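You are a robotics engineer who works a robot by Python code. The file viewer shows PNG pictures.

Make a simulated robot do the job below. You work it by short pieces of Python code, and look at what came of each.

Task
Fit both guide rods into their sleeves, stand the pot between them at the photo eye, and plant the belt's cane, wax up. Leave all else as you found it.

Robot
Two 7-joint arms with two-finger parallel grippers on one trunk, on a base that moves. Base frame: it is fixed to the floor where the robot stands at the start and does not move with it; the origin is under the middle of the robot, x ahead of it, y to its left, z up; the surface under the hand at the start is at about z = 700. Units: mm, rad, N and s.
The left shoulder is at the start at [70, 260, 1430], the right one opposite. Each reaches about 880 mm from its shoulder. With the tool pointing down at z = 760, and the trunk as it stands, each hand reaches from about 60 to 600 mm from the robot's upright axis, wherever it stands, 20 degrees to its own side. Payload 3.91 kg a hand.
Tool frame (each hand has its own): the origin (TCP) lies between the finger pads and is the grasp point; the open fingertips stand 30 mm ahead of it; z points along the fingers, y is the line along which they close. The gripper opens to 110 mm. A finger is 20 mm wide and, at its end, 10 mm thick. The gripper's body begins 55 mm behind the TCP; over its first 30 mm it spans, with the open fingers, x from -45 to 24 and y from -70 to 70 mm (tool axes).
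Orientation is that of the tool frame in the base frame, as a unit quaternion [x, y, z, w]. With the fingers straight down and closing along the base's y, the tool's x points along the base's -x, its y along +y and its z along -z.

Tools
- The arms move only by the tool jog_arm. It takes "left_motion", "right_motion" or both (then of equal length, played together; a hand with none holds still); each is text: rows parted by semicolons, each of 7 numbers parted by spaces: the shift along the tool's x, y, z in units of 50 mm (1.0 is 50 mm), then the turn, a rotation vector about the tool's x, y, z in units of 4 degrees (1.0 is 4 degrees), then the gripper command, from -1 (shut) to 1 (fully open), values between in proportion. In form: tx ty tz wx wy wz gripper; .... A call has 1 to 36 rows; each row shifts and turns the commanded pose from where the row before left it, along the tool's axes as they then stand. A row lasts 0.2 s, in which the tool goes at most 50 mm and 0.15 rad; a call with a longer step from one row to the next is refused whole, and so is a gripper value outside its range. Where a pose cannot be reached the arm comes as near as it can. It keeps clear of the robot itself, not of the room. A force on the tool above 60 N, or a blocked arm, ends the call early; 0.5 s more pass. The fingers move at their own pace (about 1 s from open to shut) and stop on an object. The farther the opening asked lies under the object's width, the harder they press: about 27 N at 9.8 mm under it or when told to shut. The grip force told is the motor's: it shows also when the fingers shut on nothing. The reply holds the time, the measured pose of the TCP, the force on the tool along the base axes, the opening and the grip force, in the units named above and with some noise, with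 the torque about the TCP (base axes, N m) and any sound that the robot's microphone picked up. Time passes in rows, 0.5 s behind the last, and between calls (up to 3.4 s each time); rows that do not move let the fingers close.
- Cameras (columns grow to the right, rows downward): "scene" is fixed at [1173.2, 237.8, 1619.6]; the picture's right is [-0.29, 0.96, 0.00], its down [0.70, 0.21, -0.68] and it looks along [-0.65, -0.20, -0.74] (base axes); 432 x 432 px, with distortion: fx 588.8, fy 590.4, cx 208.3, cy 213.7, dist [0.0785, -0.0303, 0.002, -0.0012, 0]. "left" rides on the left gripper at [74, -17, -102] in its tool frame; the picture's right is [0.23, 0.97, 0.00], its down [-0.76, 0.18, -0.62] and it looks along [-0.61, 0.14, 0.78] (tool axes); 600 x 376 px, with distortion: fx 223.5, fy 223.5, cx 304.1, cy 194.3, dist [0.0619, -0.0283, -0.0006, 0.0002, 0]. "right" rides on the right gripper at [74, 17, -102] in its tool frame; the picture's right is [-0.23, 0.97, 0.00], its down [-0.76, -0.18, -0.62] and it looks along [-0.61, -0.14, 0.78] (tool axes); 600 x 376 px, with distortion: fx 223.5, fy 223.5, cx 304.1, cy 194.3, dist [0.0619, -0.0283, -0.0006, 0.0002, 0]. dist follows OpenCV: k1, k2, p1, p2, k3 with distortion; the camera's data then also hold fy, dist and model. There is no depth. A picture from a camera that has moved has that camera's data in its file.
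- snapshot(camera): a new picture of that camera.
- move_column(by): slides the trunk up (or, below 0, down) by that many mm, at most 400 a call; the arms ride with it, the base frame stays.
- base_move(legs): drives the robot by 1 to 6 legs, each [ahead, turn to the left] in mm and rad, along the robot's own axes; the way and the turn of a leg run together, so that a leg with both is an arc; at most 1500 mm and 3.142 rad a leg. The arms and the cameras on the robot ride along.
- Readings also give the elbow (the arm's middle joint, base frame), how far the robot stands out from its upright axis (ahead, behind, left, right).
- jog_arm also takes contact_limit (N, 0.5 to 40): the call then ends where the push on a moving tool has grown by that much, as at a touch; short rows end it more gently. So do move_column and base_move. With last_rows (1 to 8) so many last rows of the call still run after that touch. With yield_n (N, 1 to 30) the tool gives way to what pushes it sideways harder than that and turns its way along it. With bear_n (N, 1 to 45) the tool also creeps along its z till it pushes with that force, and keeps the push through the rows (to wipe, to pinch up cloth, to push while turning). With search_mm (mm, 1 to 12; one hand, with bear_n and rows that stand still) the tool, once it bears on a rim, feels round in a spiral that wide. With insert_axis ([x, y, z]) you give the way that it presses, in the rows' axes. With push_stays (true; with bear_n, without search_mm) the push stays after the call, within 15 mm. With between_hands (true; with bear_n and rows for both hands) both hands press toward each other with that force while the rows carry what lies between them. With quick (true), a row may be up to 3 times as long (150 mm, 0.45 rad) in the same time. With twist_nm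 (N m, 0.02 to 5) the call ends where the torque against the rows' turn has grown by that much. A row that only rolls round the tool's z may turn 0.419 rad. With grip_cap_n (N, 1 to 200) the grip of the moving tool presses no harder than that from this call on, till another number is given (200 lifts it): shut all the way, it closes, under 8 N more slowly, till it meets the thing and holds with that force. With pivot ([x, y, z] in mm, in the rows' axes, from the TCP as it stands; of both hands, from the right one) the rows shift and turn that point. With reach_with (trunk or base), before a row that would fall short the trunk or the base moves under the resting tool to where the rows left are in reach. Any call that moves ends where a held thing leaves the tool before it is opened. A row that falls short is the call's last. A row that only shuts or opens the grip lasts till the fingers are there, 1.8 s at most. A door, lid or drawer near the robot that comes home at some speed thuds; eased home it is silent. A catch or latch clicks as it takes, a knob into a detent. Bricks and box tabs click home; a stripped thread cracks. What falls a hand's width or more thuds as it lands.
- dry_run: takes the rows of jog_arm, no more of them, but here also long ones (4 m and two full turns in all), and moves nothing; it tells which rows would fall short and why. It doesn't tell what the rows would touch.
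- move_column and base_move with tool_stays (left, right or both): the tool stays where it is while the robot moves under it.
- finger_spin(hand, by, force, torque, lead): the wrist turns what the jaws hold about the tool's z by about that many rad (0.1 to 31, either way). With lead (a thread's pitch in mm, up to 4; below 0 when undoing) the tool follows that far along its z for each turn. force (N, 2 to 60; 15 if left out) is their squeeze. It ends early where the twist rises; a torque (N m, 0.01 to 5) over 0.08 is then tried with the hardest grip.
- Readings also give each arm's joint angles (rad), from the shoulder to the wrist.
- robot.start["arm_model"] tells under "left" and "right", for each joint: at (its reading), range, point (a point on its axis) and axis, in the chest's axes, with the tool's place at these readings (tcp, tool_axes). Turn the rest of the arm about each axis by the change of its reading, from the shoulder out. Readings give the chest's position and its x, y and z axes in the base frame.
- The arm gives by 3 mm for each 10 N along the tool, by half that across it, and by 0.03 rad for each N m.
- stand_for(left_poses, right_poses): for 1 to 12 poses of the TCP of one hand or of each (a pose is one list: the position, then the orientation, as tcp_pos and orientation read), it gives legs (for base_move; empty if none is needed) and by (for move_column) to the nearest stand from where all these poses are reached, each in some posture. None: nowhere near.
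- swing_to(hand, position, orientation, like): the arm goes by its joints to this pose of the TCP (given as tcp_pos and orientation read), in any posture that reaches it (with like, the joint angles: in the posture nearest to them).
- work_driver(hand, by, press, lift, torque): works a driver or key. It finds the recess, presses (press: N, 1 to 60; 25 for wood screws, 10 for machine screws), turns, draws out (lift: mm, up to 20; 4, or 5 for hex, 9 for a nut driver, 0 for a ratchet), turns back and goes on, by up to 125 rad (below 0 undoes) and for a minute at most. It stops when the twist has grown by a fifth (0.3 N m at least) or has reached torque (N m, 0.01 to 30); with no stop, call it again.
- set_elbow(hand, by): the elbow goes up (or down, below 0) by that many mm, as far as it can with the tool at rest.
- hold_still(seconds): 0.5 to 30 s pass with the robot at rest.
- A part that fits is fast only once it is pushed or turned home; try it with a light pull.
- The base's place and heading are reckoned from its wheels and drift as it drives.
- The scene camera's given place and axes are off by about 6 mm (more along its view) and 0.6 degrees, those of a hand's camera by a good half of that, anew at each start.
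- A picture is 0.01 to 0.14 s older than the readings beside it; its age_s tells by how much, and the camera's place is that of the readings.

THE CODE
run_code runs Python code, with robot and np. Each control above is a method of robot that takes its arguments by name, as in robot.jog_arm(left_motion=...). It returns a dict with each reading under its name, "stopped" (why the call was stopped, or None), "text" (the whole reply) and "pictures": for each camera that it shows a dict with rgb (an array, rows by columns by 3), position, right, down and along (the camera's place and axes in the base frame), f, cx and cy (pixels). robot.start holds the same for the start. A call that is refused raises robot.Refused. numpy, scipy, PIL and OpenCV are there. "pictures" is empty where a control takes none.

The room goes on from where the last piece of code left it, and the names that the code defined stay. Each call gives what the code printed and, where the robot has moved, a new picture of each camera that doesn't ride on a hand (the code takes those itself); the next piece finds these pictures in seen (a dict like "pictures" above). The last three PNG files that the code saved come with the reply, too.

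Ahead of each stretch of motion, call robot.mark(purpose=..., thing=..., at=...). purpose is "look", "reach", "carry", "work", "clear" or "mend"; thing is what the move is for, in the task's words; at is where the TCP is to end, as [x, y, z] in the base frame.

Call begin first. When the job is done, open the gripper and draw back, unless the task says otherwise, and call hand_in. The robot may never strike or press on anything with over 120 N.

Request:
begin()

```text
The code runs in /workdir/runs/start0.
t: 0.0
left_tcp_pos: [562.8, 199.5, 930.7]
left_orientation: [0.0, 1.0, -0.001, 0.0]
left_force: [-0.4, 0.0, 0.0]
left_ft_torque: [0.0, 0.0, -0.02]
left_finger_gap: 110.2
left_grasp_force: 0.1
left_joint angles: [0.431, -0.044, -0.159, 1.306, 0.162, -1.74, 0.002]
left_elbow: [253.9, 236.3, 1098.2]
right_tcp_pos: [427.2, -163.7, 884.6]
right_orientation: [-0.001, 1.0, 0.0, -0.001]
right_force: [-0.2, -0.9, 0.3]
right_ft_torque: [0.0, 0.0, 0.03]
right_finger_gap: 110.0
right_grasp_force: 0.1
right_joint angles: [0.072, -0.021, -0.26, 1.658, -0.01, -1.733, 0.272]
right_elbow: [126.9, -243.4, 1054.3]
trunk travel left (down, up): [-940.0, 0.0]
robot x, y, heading: [-2.7, 0.1, -0.003]
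stands out: [608.0, 284.0, 323.0, 323.0]
chest position: [-0.0, -0.9, 1428.9]
chest axes: [[1.0, 0.0, -0.0001], [0.0, 1.0, 0.0], [0.0001, 0.0, 1.0]]
at 0 s; pictures: scene
```

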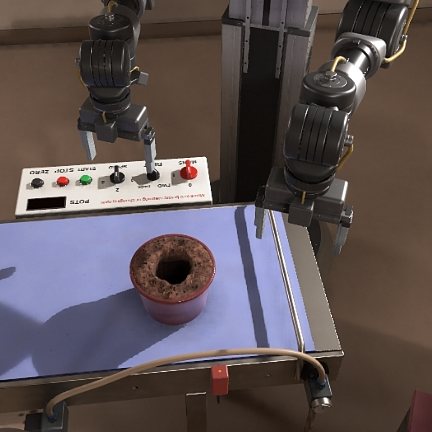

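```python
from PIL import Image
import cv2, json
print(robot.start.keys())
P={}
for c in ['scene','left','right']:
    r=robot.snapshot(camera=c)
    p=r['pictures'][c]; P[c]=p
    print(c,{k:v for k,v in p.items() if k!='rgb'})
    im=Image.fromarray(p['rgb'])
    im=im.resize((im.width*(3 if c=='scene' else 2),im.height*(3 if c=='scene' else 2)),Image.LANCZOS)
    im.save(c+'.png')
print(robot.start['arm_model'])
```

```text
dict_keys(['stopped', 'text', 't', 'left_tcp_pos', 'left_orientation', 'left_force', 'left_ft_torque', 'left_finger_gap', 'left_grasp_force', 'left_joint angles', 'left_elbow', 'right_tcp_pos', 'right_orientation', 'right_force', 'right_ft_torque', 'right_finger_gap', 'right_grasp_force', 'right_joint angles', 'right_elbow', 'trunk travel left (down, up)', 'robot x, y, heading', 'stands out', 'chest position', 'chest axes', 'pictures', 'arm_model'])
scene {'position': array([1173.2,  237.8, 1619.6]), 'right': array([-0.2882,  0.9576,  0.    ]), 'down': array([ 0.7043,  0.2119, -0.6775]), 'along': array([-0.6488, -0.1952, -0.7355]), 'f': 588.8, 'cx': 208.3, 'cy': 213.7, 'fy': 590.4, 'dist': array([ 0.0785, -0.0303,  0.002 , -0.0012,  0.    ]), 'model': 'radial', 'age_s': 0.084}
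left {'position': array([ 489. ,  182.8, 1031.4]), 'right': array([-0.2265,  0.974 , -0.0011]), 'down': array([0.7612, 0.1778, 0.6237]), 'along': array([ 0.6077,  0.1405, -0.7816]), 'f': 223.5, 'cx': 304.1, 'cy': 194.3, 'fy': 223.5, 'dist': array([ 0.0619, -0.0283, -0.0006,  0.0002,  0.    ]), 'model': 'radial', 'age_s': 0.043}
right {'position': array([ 353.6, -147.3,  987.2]), 'right': array([ 2.271e-01,  9.738e-01, -5.000e-04]), 'down': array([ 0.7623, -0.1774,  0.6224]), 'along': array([ 0.6061, -0.1418, -0.7827]), 'f': 223.5, 'cx': 304.1, 'cy': 194.3, 'fy': 223.5, 'dist': array([ 0.0619, -0.0283, -0.0006,  0.0002,  0.    ]), 'model': 'radial', 'age_s': 0.024}
{'left': {'at': [0.43057, -0.04433, -0.15865, 1.30551, 0.16301, -1.7394, 0.00157], 'range': [[-1.15192, 2.96706], [-0.40143, 2.56563], [-2.56563, 2.56563], [0.03491, 2.51327], [-1.46608, 1.46608], [-2.00713, 2.00713], [-3.00197, 3.00197]], 'point': [[69.8, 187.8, 0.1], [69.8, 260.1, 0.1], [117.2, 255.1, -103.0], [255.4, 238.5, -330.4], [486.3, 200.4, -322.4], [562.7, 200.2, -309.4], [562.7, 200.2, -364.4]], 'axis': [[0.0, -1.0, 0.0], [0.9086, 0.0, 0.4176], [-0.4172, 0.0444, 0.9077], [-0.1619, -0.9865, -0.0262], [-0.1681, 0.0014, 0.9858], [-0.002, -1.0, 0.0011], [-0.0004, 0.0011, 1.0]], 'slides': [False, False, False, False, False, False, False], 'tcp': [562.8, 200.0, -499.4], 'tool_axes': [[-1.0, 0.0004, -0.0004], [0.0004, 1.0, -0.0011], [0.0004, -0.0011, -1.0]]}, 'right': {'at': [0.07173, -0.02094, -0.25953, 1.65841, -0.01134, -1.73329, 0.27157], 'range': [[-1.15192, 2.96706], [-0.40143, 2.56563], [-2.56563, 2.56563], [0.03491, 2.51327], [-1.46608, 1.46608], [-2.00713, 2.00713], [-3.00197, 3.00197]], 'point': [[69.8, -187.8, 0.1], [69.8, -260.2, 0.1], [78.0, -257.8, -113.1], [126.9, -244.2, -374.9], [353.0, -184.0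, -368.0], [426.7, -163.5, -355.4], [426.7, -163.5, -410.4]], 'axis': [[0.0, -1.0, 0.0], [-0.9974, 0.0, -0.0719], [0.0719, 0.021, -0.9972], [0.2575, -0.9663, -0.0018], [0.1559, 0.0434, -0.9868], [0.2682, -0.9634, 0.0], [0.0001, 0.0, -1.0]], 'slides': [False, False, False, False, False, False, False], 'tcp': [426.7, -163.5, -545.4], 'tool_axes': [[-1.0, 0.0, -0.0001], [0.0, 1.0, 0.0], [0.0001, 0.0, -1.0]]}}
at 0 s; pictures: scene.png, left.png, right.png
```

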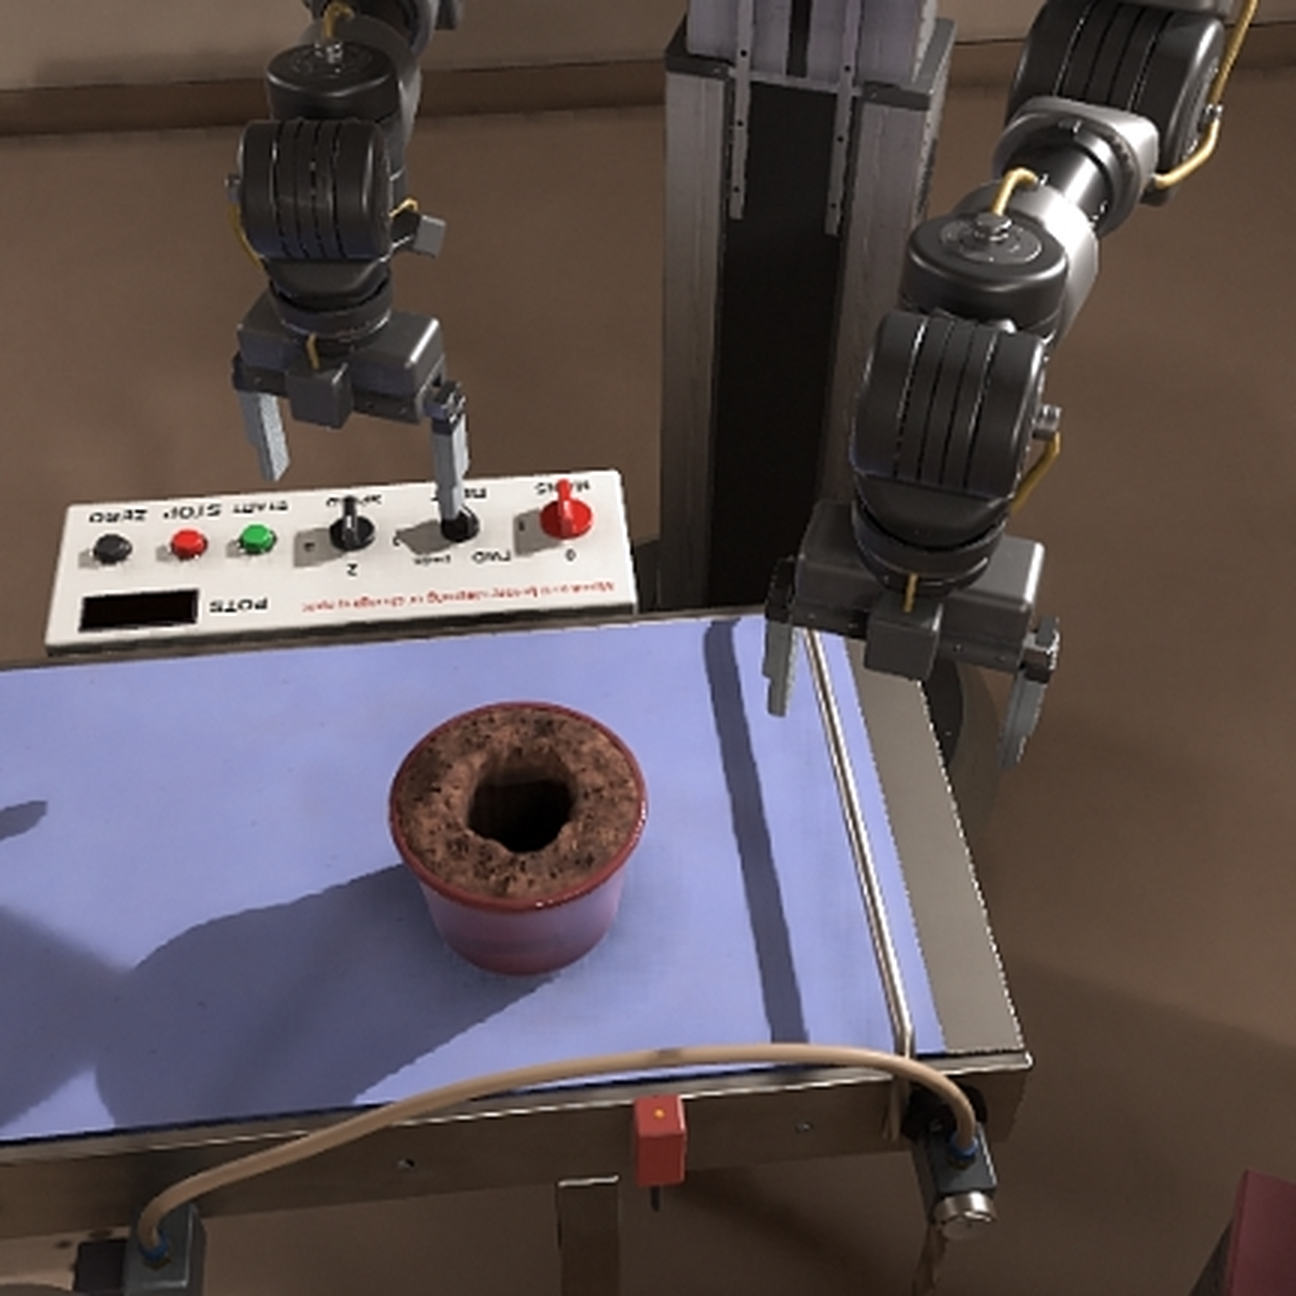

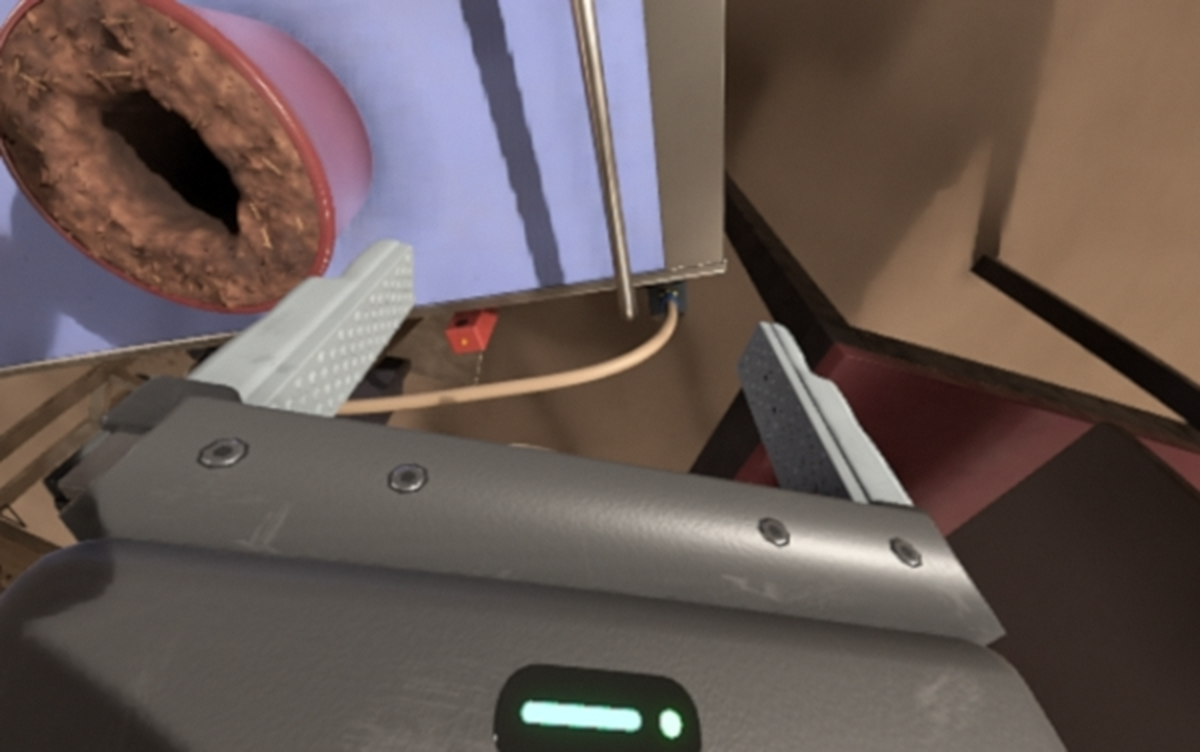

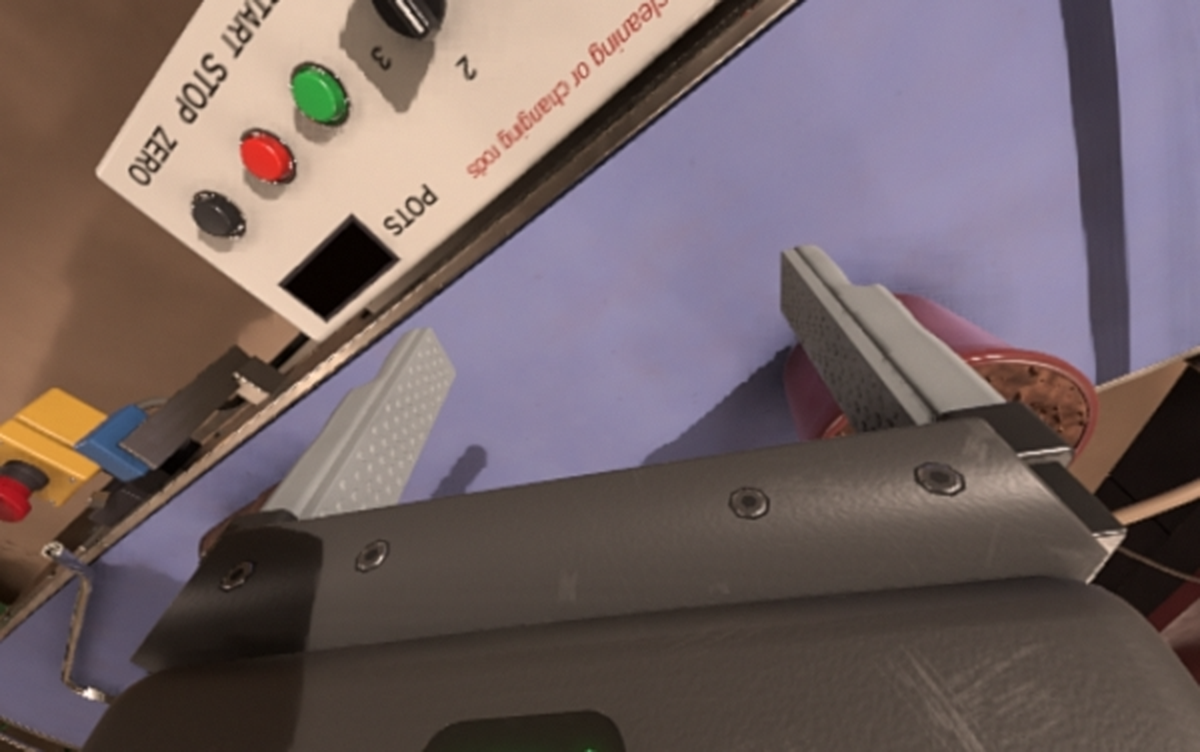

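```python
from scipy.spatial.transform import Rotation as Rot, Slerp
np.set_printoptions(precision=1,suppress=True)
def Kof(p): return np.array([[p['f'],0,p['cx']],[0,p.get('fy',p['f']),p['cy']],[0,0,1.]])
def Rof(p):
    R=np.array([p['right'],p['down'],p['along']],float); u,s,vt=np.linalg.svd(R); return u@vt
def ray(p,uv):
    n=cv2.undistortPointsIter(np.array([[uv]],float),Kof(p),np.array(p['dist'],float),None,None,(3,100,1e-9))[0,0]
    d=Rof(p).T@np.array([n[0],n[1],1]); return np.array(p['position'],float),d/np.linalg.norm(d)
def onz(p,uv,z):
    o,d=ray(p,uv); return o+d*(z-o[2])/d[2]
def proj(p,X):
    X=np.atleast_2d(np.array(X,float)); c=(X-p['position'])@Rof(p).T
    x=c[:,0]/c[:,2]; y=c[:,1]/c[:,2]; k1,k2,p1,p2,k3=p['dist']; r2=x*x+y*y
    f=1+k1*r2+k2*r2*r2
    xd=x*f+2*p1*x*y+p2*(r2+2*x*x); yd=y*f+p1*(r2+2*y*y)+2*p2*x*y
    uv=np.stack([p['f']*xd+p['cx'],p.get('fy',p['f'])*yd+p['cy']],1)
    uv[(c[:,2]<=0)|(r2>3.2)]=-1e4
    return uv
def tri(obs):
    A=np.zeros((3,3));b=np.zeros(3);rs=[]
    for p,uv in obs:
        o,d=ray(p,uv);M=np.eye(3)-np.outer(d,d);A+=M;b+=M@o;rs.append((o,M))
    X=np.linalg.solve(A,b); return X,[round(float(np.linalg.norm(M@(X-o))),1) for o,M in rs]
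def ortho(p,z,x0,x1,y0,y1,s=1.0,grid=100):
    # picture: up=+x, left=+y
    H=int((x1-x0)*s);W=int((y1-y0)*s)
    xs=x1-np.arange(H)/s; ys=y1-np.arange(W)/s
    X,Y=np.meshgrid(xs,ys,indexing='ij')
    uv=proj(p,np.stack([X.ravel(),Y.ravel(),np.full(X.size,z)],1)).astype(np.float32)
    im=cv2.remap(p['rgb'],uv[:,0].reshape(H,W),uv[:,1].reshape(H,W),cv2.INTER_CUBIC)
    if grid:
        ov=im.copy()
        for x in range(int(np.ceil(x0/grid))*grid,int(x1),grid):
            r=int((x1-x)*s); cv2.line(ov,(0,r),(W,r),(0,255,0),1); cv2.putText(im,str(x),(2,r-2),0,0.45,(255,255,0),1); cv2.putText(ov,str(x),(2,r-2),0,0.45,(255,255,0),1)
        for y in range(int(np.ceil(y0/grid))*grid,int(y1),grid):
            c=int((y1-y)*s); cv2.line(ov,(c,0),(c,H),(0,255,0),1); cv2.putText(im,str(y),(c+2,12),0,0.45,(255,255,0),1); cv2.putText(ov,str(y),(c+2,12),0,0.45,(255,255,0),1)
        im=cv2.addWeighted(im,0.7,ov,0.3,0)
    return im
def save(im,n): Image.fromarray(im).save(n)
def crop(p,u0,v0,u1,v1,s,name=None,gam=1.0,tick=10):
    im=Image.fromarray(p['rgb'][v0:v1,u0:u1]).resize(((u1-u0)*s,(v1-v0)*s),Image.BICUBIC)
    im=np.array(im)
    if gam!=1: im=(255*(im/255.)**gam).astype(np.uint8)
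    if tick:
        for u in range(int(np.ceil(u0/tick))*tick,u1,tick):
            c=int((u-u0+.5)*s); cv2.line(im,(c,0),(c,6),(0,255,0),1); cv2.putText(im,str(u),(c-10,18),0,0.35,(0,255,0),1)
        for v in range(int(np.ceil(v0/tick))*tick,v1,tick):
            c=int((v-v0+.5)*s); cv2.line(im,(0,c),(6,c),(0,255,0),1); cv2.putText(im,str(v),(8,c+4),0,0.35,(0,255,0),1)
    if name: save(im,name)
    return im
P0=P
for c in ['scene','left','right']:
    save(ortho(P[c],700,100,1200,-1000,500,0.8),'o_'+c+'.png')
```

```text
at 0 s; pictures: o_scene.png, o_left.png, o_right.png
```

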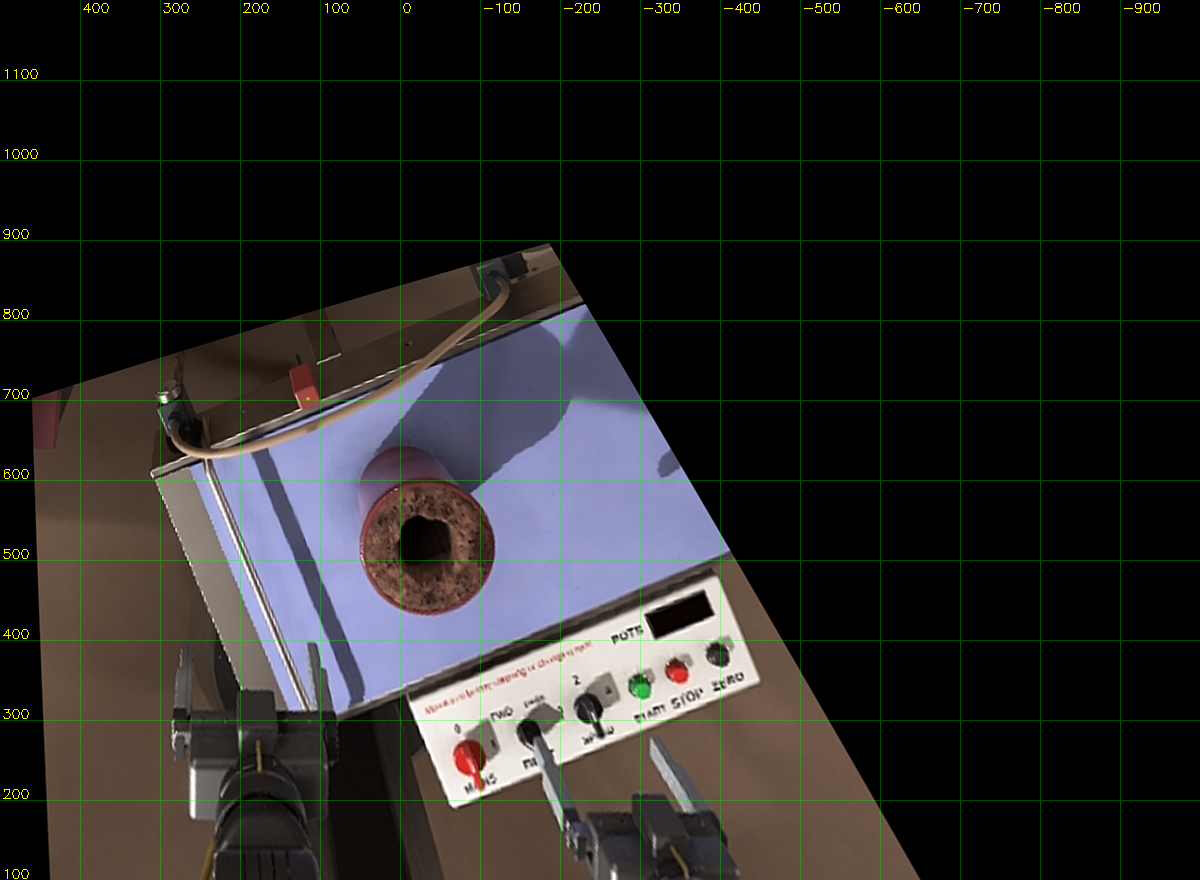

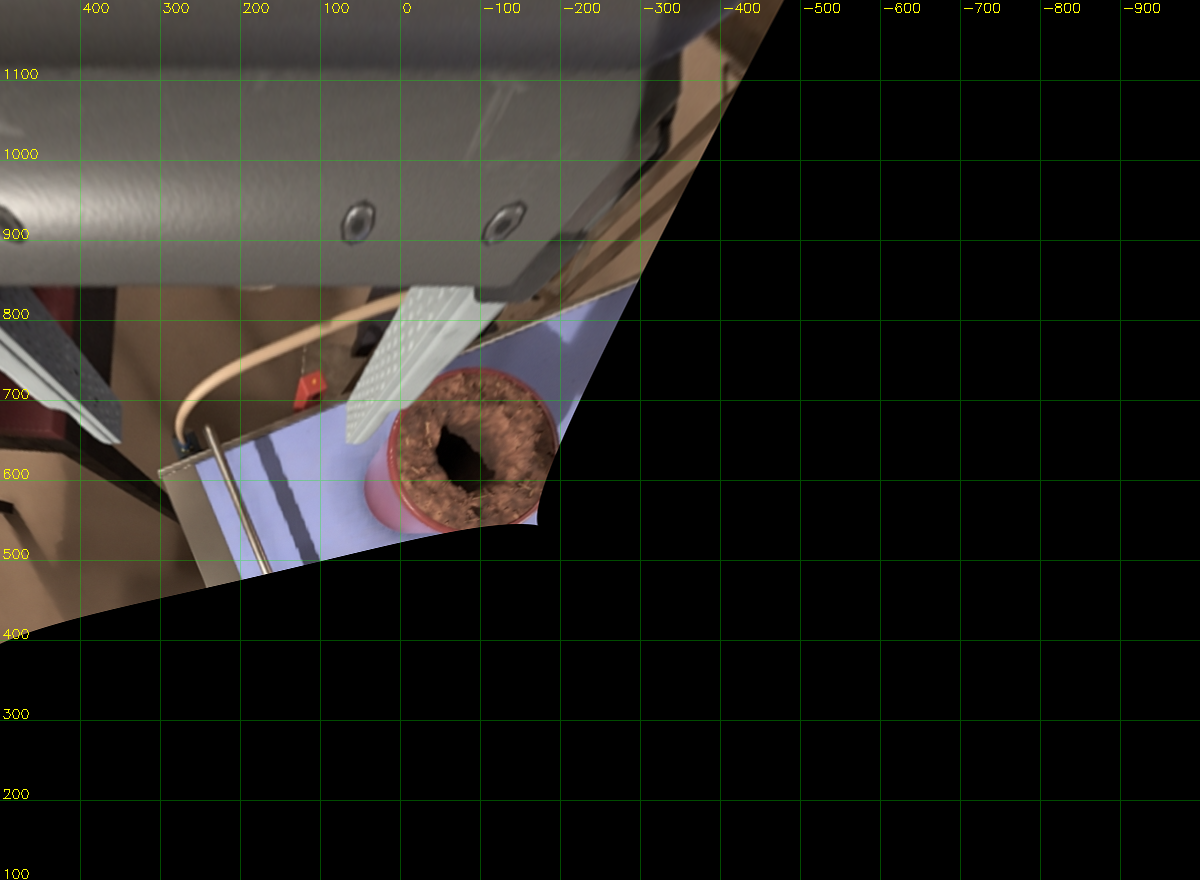

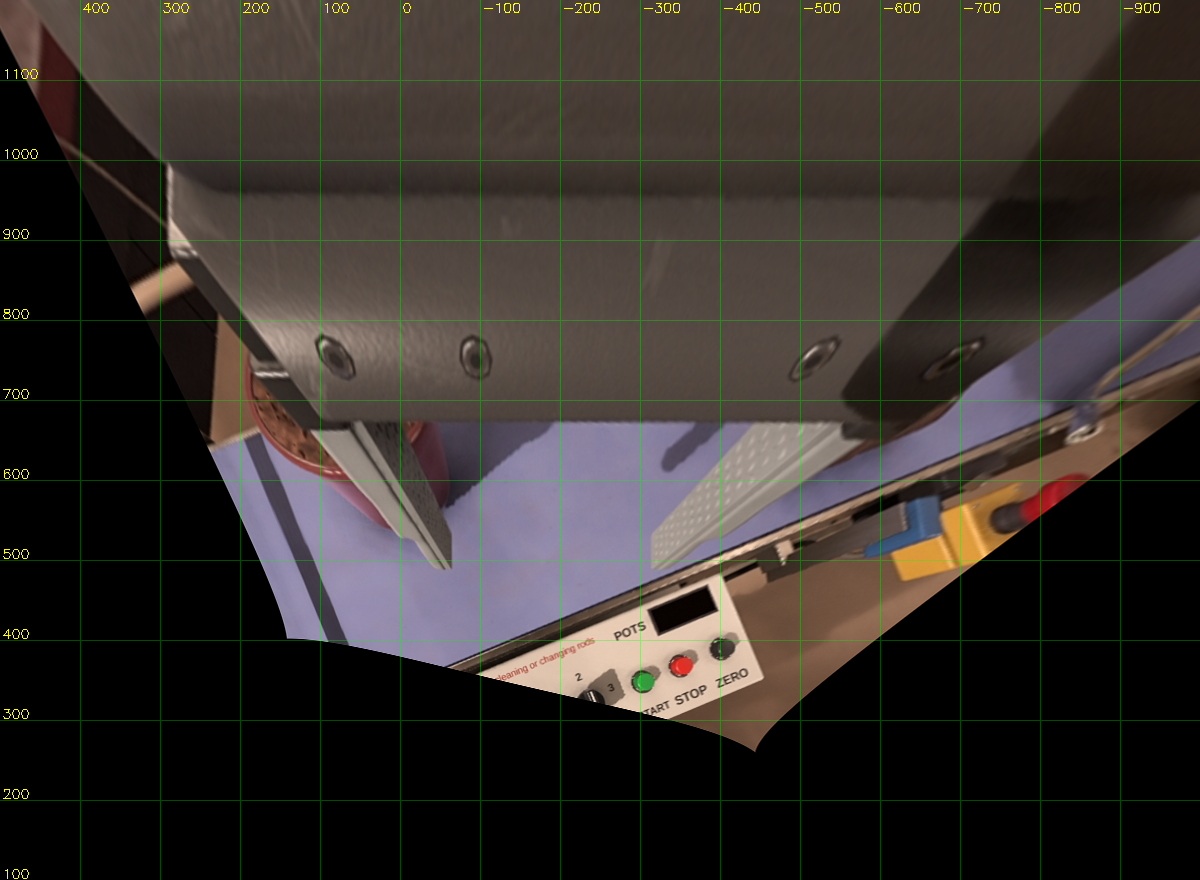

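```python
S=dict(robot.start)
def upd(r):
    for k,v in r.items():
        if k!='pictures': S[k]=v
    return r
def pose(h): return np.array(S[h+'_tcp_pos'],float),Rot.from_quat(S[h+'_orientation'])
RD=Rot.from_quat([0,1,0,0])
def Rz(d): return Rot.from_euler('z',d,degrees=True)
def Rax(a,d): a=np.array(a,float); return Rot.from_rotvec(a/np.linalg.norm(a)*np.radians(d))
G={'left':1.0,'right':1.0}
def g_of(mm): return float(np.clip(mm/55-1,-1,1))
def plan(h,wps,step=40,astep=0.13,start=None):
    # wps: (pos,R,grip[,step]) -> list of poses
    p,R=start if start else pose(h); g=G[h]; out=[]
    for w in wps:
        q=np.array(w[0],float); Q=w[1] if w[1] is not None else R; g2=g if len(w)<3 or w[2] is None else w[2]
        st=w[3] if len(w)>3 else step
        rv=(R.inv()*Q).as_rotvec()
        n=max(1,int(np.ceil(max(np.linalg.norm(q-p)/st,np.linalg.norm(rv)/astep))))
        for i in range(1,n+1): out.append((p+(q-p)*i/n,R*Rot.from_rotvec(rv*i/n),g2))
        p,R,g=q,Q,g2
    return out
def rows(h,ps,start=None):
    p,R=start if start else pose(h); o=[]
    for q,Q,g in ps:
        t=R.inv().apply(q-p)/50; w=np.degrees((R.inv()*Q).as_rotvec())/4
        o.append(' '.join('%.4f'%v for v in [*t,*w,g])); p,R=q,Q
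    return '; '.join(o)
def rep(h=None):
    for k in ([h] if h else ['left','right']):
        p,R=pose(k); M=R.as_matrix()
        print(k,'pos',p,'x',[round(v,3) for v in M[:,0].tolist()],'z',[round(v,3) for v in M[:,2].tolist()],'F',S[k+'_force'],'T',S[k+'_ft_torque'],'gap',S[k+'_finger_gap'],'gf',S[k+'_grasp_force'],'q',S[k+'_joint angles'])
    print('t',S['t'],'stopped',S['stopped'],'base',S['robot x, y, heading'],'chest',S['chest position'],[ (k,S[k]) for k in S if 'sound' in k or 'heard' in k])
def dry(h,ps):
    r=robot.dry_run(**{h+'_motion':rows(h,ps)}); print(r['text']); return r
def run(h,ps,**kw):
    for k in list(S):
        if 'sound' in k or 'heard' in k: del S[k]
    r=upd(robot.jog_arm(**{h+'_motion':rows(h,ps)},**kw)); G[h]=ps[-1][2]; rep(h)
    print('err',pose(h)[0]-ps[-1][0],np.degrees((pose(h)[1]*ps[-1][1].inv()).as_rotvec())); return r
def snap(c,name=None,s=2,flip=True):
    r=robot.snapshot(camera=c); p=r['pictures'][c]
    if name:
        im=Image.fromarray(p['rgb']); im=im.resize((im.width*s,im.height*s),Image.LANCZOS)
        im.save(name)
    return p
th=np.radians(22); N=np.array([np.cos(th),np.sin(th),0]); U=np.array([np.sin(th),-np.cos(th),0]); Z=np.array([0,0,1.])
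def B(u,n,z): return U*u+N*n+Z*z
def toB(X): return np.array([X@U,X@N,X[2]])
Rl=Rax(N,-18)*Rax(U,10)*Rz(22)*RD
print(Rl.as_matrix().round(2).tolist())
ps=plan('right',[(B(600,270,1090),Rl,1)])
print(len(ps),ps[-1][0]); dry('right',ps)
```

```text
[[-0.89, -0.36, 0.28], [-0.42, 0.88, -0.22], [-0.17, -0.31, -0.94]]
9 [ 475.1 -455.2 1090. ]
right hand would fall short: row 3, 4, 5, 6, 7, 8, 9 (row 3: the arm would meet the robot's body; short by 40.0 mm and 0.052 rad; another posture of the arm reaches the last pose; with reach_with the robot looks for a place from which the rows are in reach)
at 0 s; pictures: scene
```

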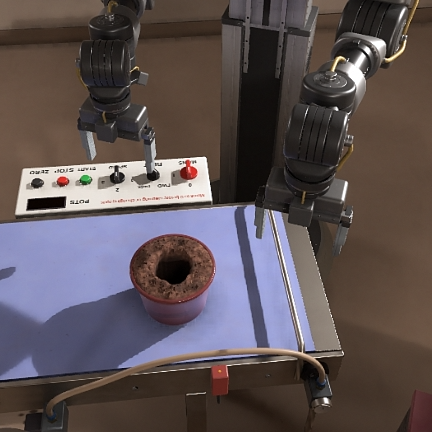

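```python
for (u,n,z,roll,tilt,yaw) in [(600,330,1060,-18,15,22),(600,330,1060,-15,20,0),(550,330,1050,0,20,-20),(500,350,1080,0,22,-40),(600,300,1100,-10,25,0)]:
    Rl=Rz(yaw)*Rax([1,0,0],roll)*Rax([0,-1,0],tilt)*RD
    ps=plan('right',[(B(u,n,z),Rl,1)])
    print((u,n,z,roll,tilt,yaw),len(ps),ps[-1][0]); dry('right',ps)
```

```text
(600, 330, 1060, -18, 15, 22) 9 [ 530.7 -432.7 1060. ]
right hand would fall short: row 4, 5, 6, 7, 8, 9 (row 4: the arm would meet the robot's body; short by 34.0 mm and 0.052 rad; another posture of the arm reaches the last pose; with reach_with the robot looks for a place from which the rows are in reach)
(600, 330, 1060, -15, 20, 0) 9 [ 530.7 -432.7 1060. ]
right hand would fall short: row 5, 6, 7, 8, 9 (row 5: the arm would meet the robot's body; short by 12.0 mm and 0.017 rad; another posture of the arm reaches the last pose; with reach_with the robot looks for a place from which the rows are in reach)
(550, 330, 1050, 0, 20, -20) 8 [ 512.  -386.3 1050. ]
right hand would fall short: row 8 (row 8: the arm would meet the robot's body; short by 35.0 mm and 0.052 rad; another posture of the arm reaches the last pose; with reach_with the robot looks for a place from which the rows are in reach)
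(500, 350, 1080, 0, 22, -40) 7 [ 511.8 -332.5 1080. ]
every row is in reach
(600, 300, 1100, -10, 25, 0) 10 [ 502.9 -443.9 1100. ]
right hand would fall short: row 4, 5, 6, 7, 8, 9, 10 (row 4: the arm would meet the robot's body; short by 23.0 mm and 0.035 rad; another posture of the arm reaches the last pose; with reach_with the robot looks for a place from which the rows are in reach)
at 0 s; pictures: scene
```

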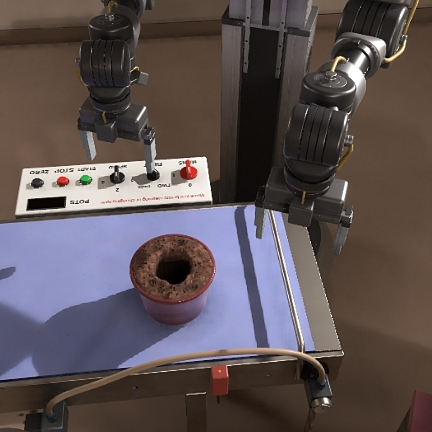

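```python
Rl=Rz(-40)*Rax([0,-1,0],20)*RD
ps=plan('right',[(B(500,350,1075),Rl,1)])
r=dry('right',ps)
if 'every row' in r['text']:
    robot.mark(purpose='look',thing='guide rods, sleeves, photo eye and cane',at=ps[-1][0].tolist())
    run('right',ps)
    p1=snap('right','right.png')
    save(ortho(p1,700,200,1500,-1600,100,0.75),'o_right.png')
```

```text
every row is in reach
right pos [ 511.2 -332.4 1076.4] x [-0.718, 0.605, -0.344] z [0.263, -0.222, -0.939] F [0.2, 0.5, 0.1] T [0.05, 0.03, -0.02] gap 110.0 gf 0.0 q [0.297, 0.257, -0.147, 1.993, 0.084, -2.014, 0.733]
t 2.0 stopped None base [-2.7, 0.1, -0.003] chest [-0.0, -0.7, 1428.5] []
err [-0.6  0.1  1.4] [-0.1 -0.1 -0.1]
at 2 s; pictures: scene, right.png, o_right.png
```

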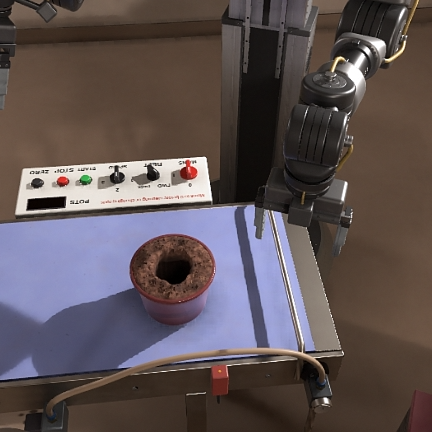

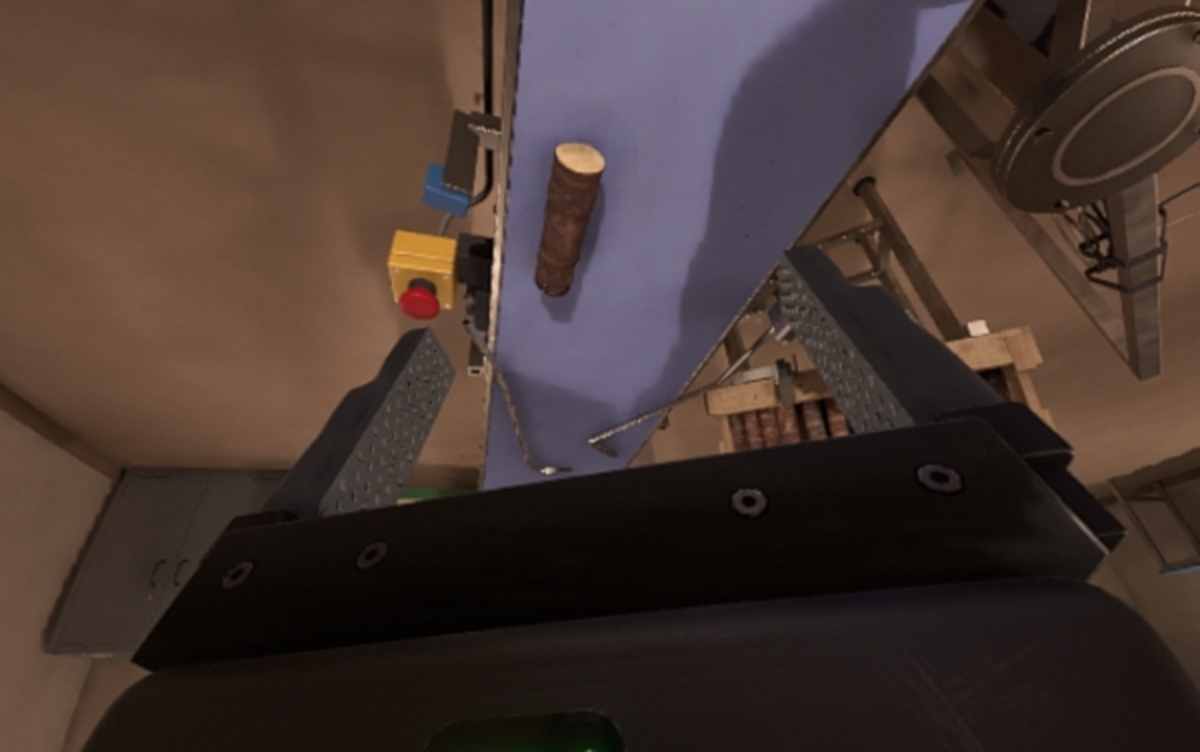

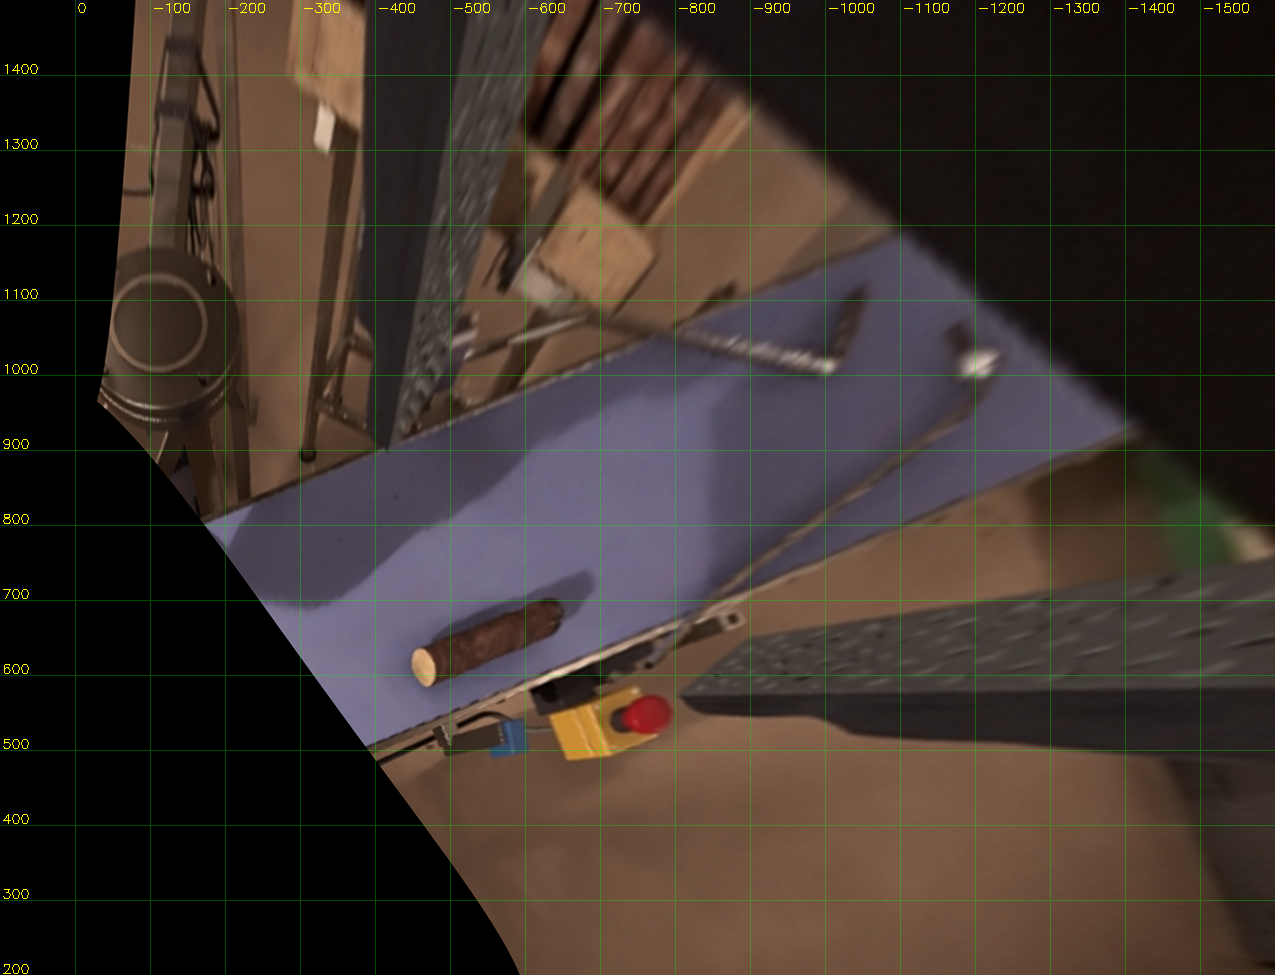

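```python
def snapavg(c,n=6):
    ps=[snap(c) for i in range(n)]
    p=dict(ps[-1]); p['rgb']=np.mean([q['rgb'] for q in ps],0).round().astype(np.uint8)
    for k in ['position','right','down','along']: p[k]=np.mean([q[k] for q in ps],0)
    return p
p1=snapavg('right')
crop(p1,200,100,420,260,6,'a.png',0.7)
crop(P0['right'],0,160,160,376,6,'b.png',0.7)
s1=snapavg('scene')
im=crop(s1,10,150,220,220,6,None,1,0); save(im[::-1,::-1].copy(),'c.png')
```

```text
at 2 s; pictures: a.png, b.png, c.png
```

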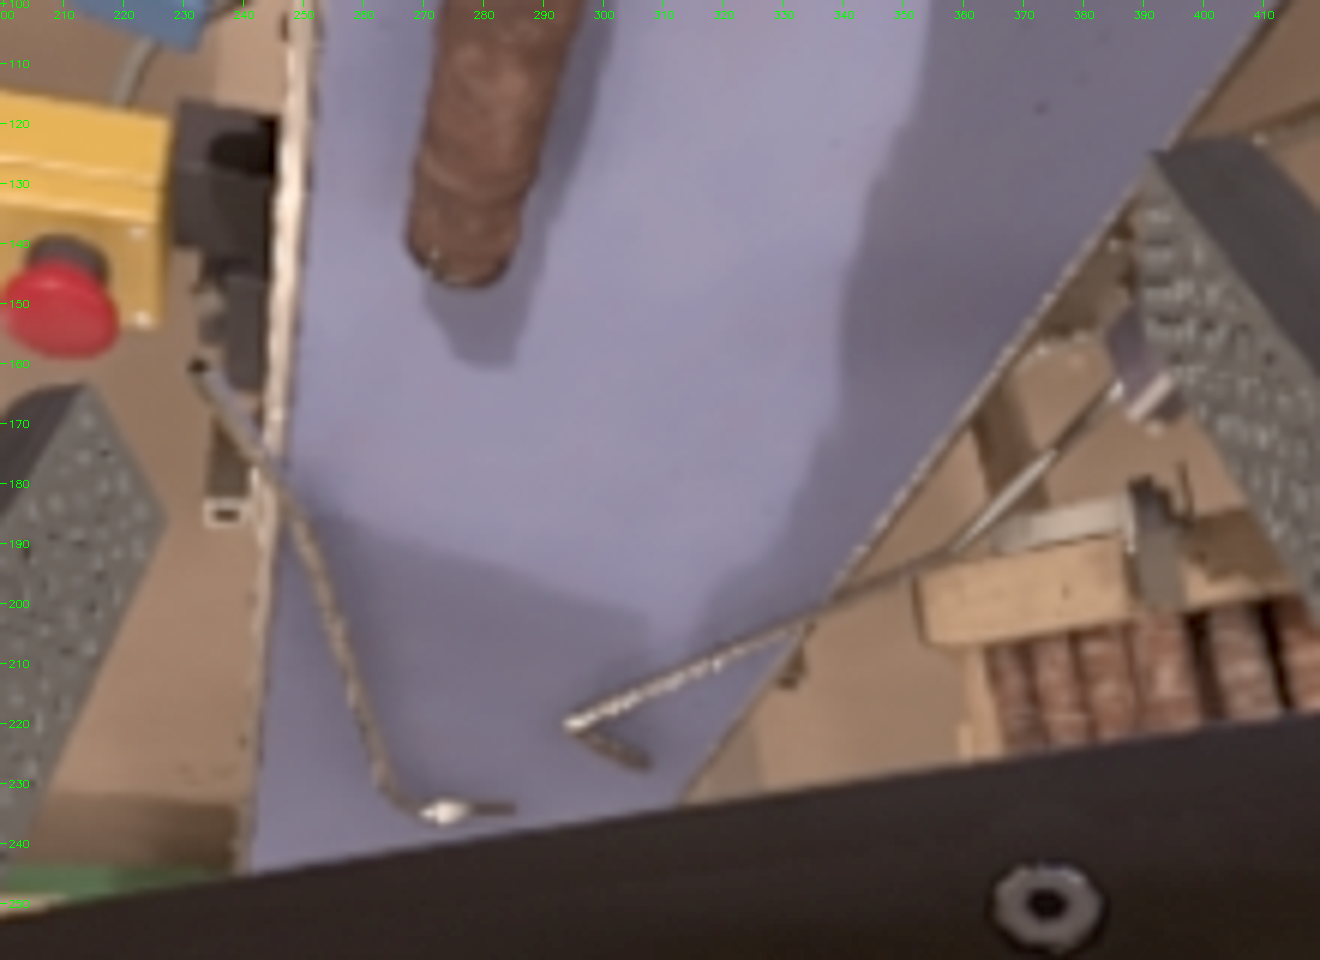

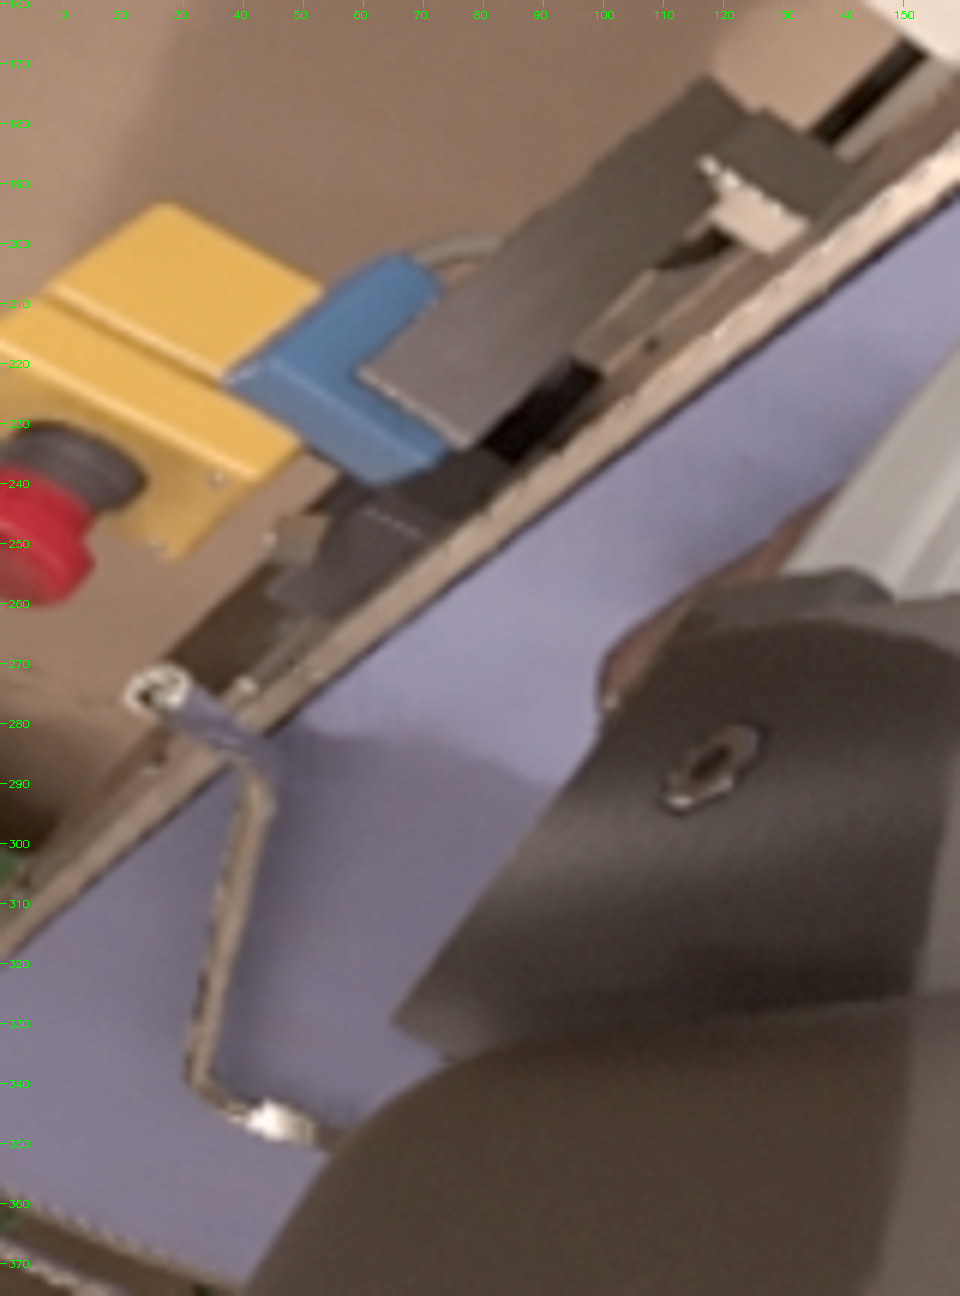

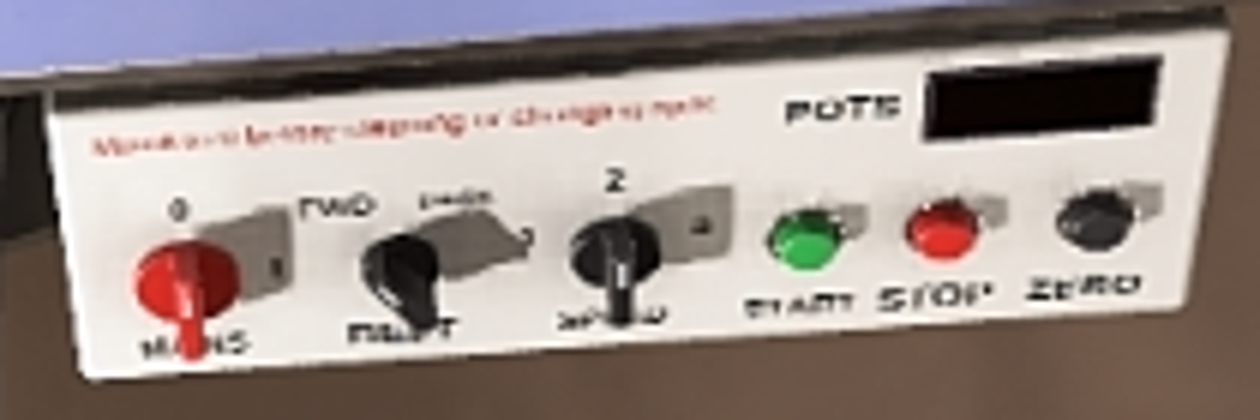

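```python
r0=P0['right']
for n,a,b in [('tube end',(232.5,160.5),(26,274)),('sq',(237,185),(26,274)),('end2',(232.5,160.5),(41,273.5)),('bend1',(248,183),(43,289)),('bend2',(264,231),(33,340)),('shiny',(273,234.5),(45,346)),('estop screw',(222.5,138),(35.5,239)),('plate corner',(221,91),(59,221.5)),('plate corner2',(236,97),(76.5,234)),('cane end',(272,143),(101,276))]:
    X,e=tri([(p1,a),(r0,b)]); print(n,X,toB(X),e)
for uv in [(262,0),(251,140),(241,240)]: print(toB(onz(p1,uv,700)))
for uv in [(486,0),(395,120),(312,232)]: print(toB(onz(p1,uv,700)))
crop(p1,200,40,320,160,8,'a.png',0.7)
crop(p1,340,100,600,260,5,'b.png',0.7)
```

```text
tube end [ 587.  -688.4  766.3] [858.1 286.4 766.3] [0.4, 0.4]
sq [ 685.2 -911.8  674.5] [1102.1  293.7  674.5] [2.4, 2.4]
end2 [ 597.7 -694.   755.5] [867.3 294.2 755.5] [8.4, 8.4]
bend1 [ 687.9 -815.5  721.8] [1013.8  332.3  721.8] [0.9, 0.9]
bend2 [  923.2 -1132.4   722.3] [1395.8  431.8  722.3] [3.0, 3.0]
shiny [  997.7 -1178.1   710.1] [1466.1  483.7  710.1] [1.4, 1.4]
estop screw [ 551.1 -673.7  721.7] [831.1 258.6 721.7] [1.1, 1.1]
plate corner [ 498.4 -525.4  763. ] [673.8 265.3 763. ] [0.9, 0.9]
plate corner2 [ 524.1 -520.5  764.3] [679.  290.9 764.3] [1.1, 1.1]
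cane end [ 645.9 -601.3  746.3] [799.5 373.6 746.3] [2.7, 2.7]
[548.3 324.1 700. ]
[845.  327.7 700. ]
[1578.9  330.7  700. ]
[460. 678. 700.]
[706.4 676.8 700. ]
[1441.2  683.1  700. ]
at 2 s; pictures: a.png, b.png
```

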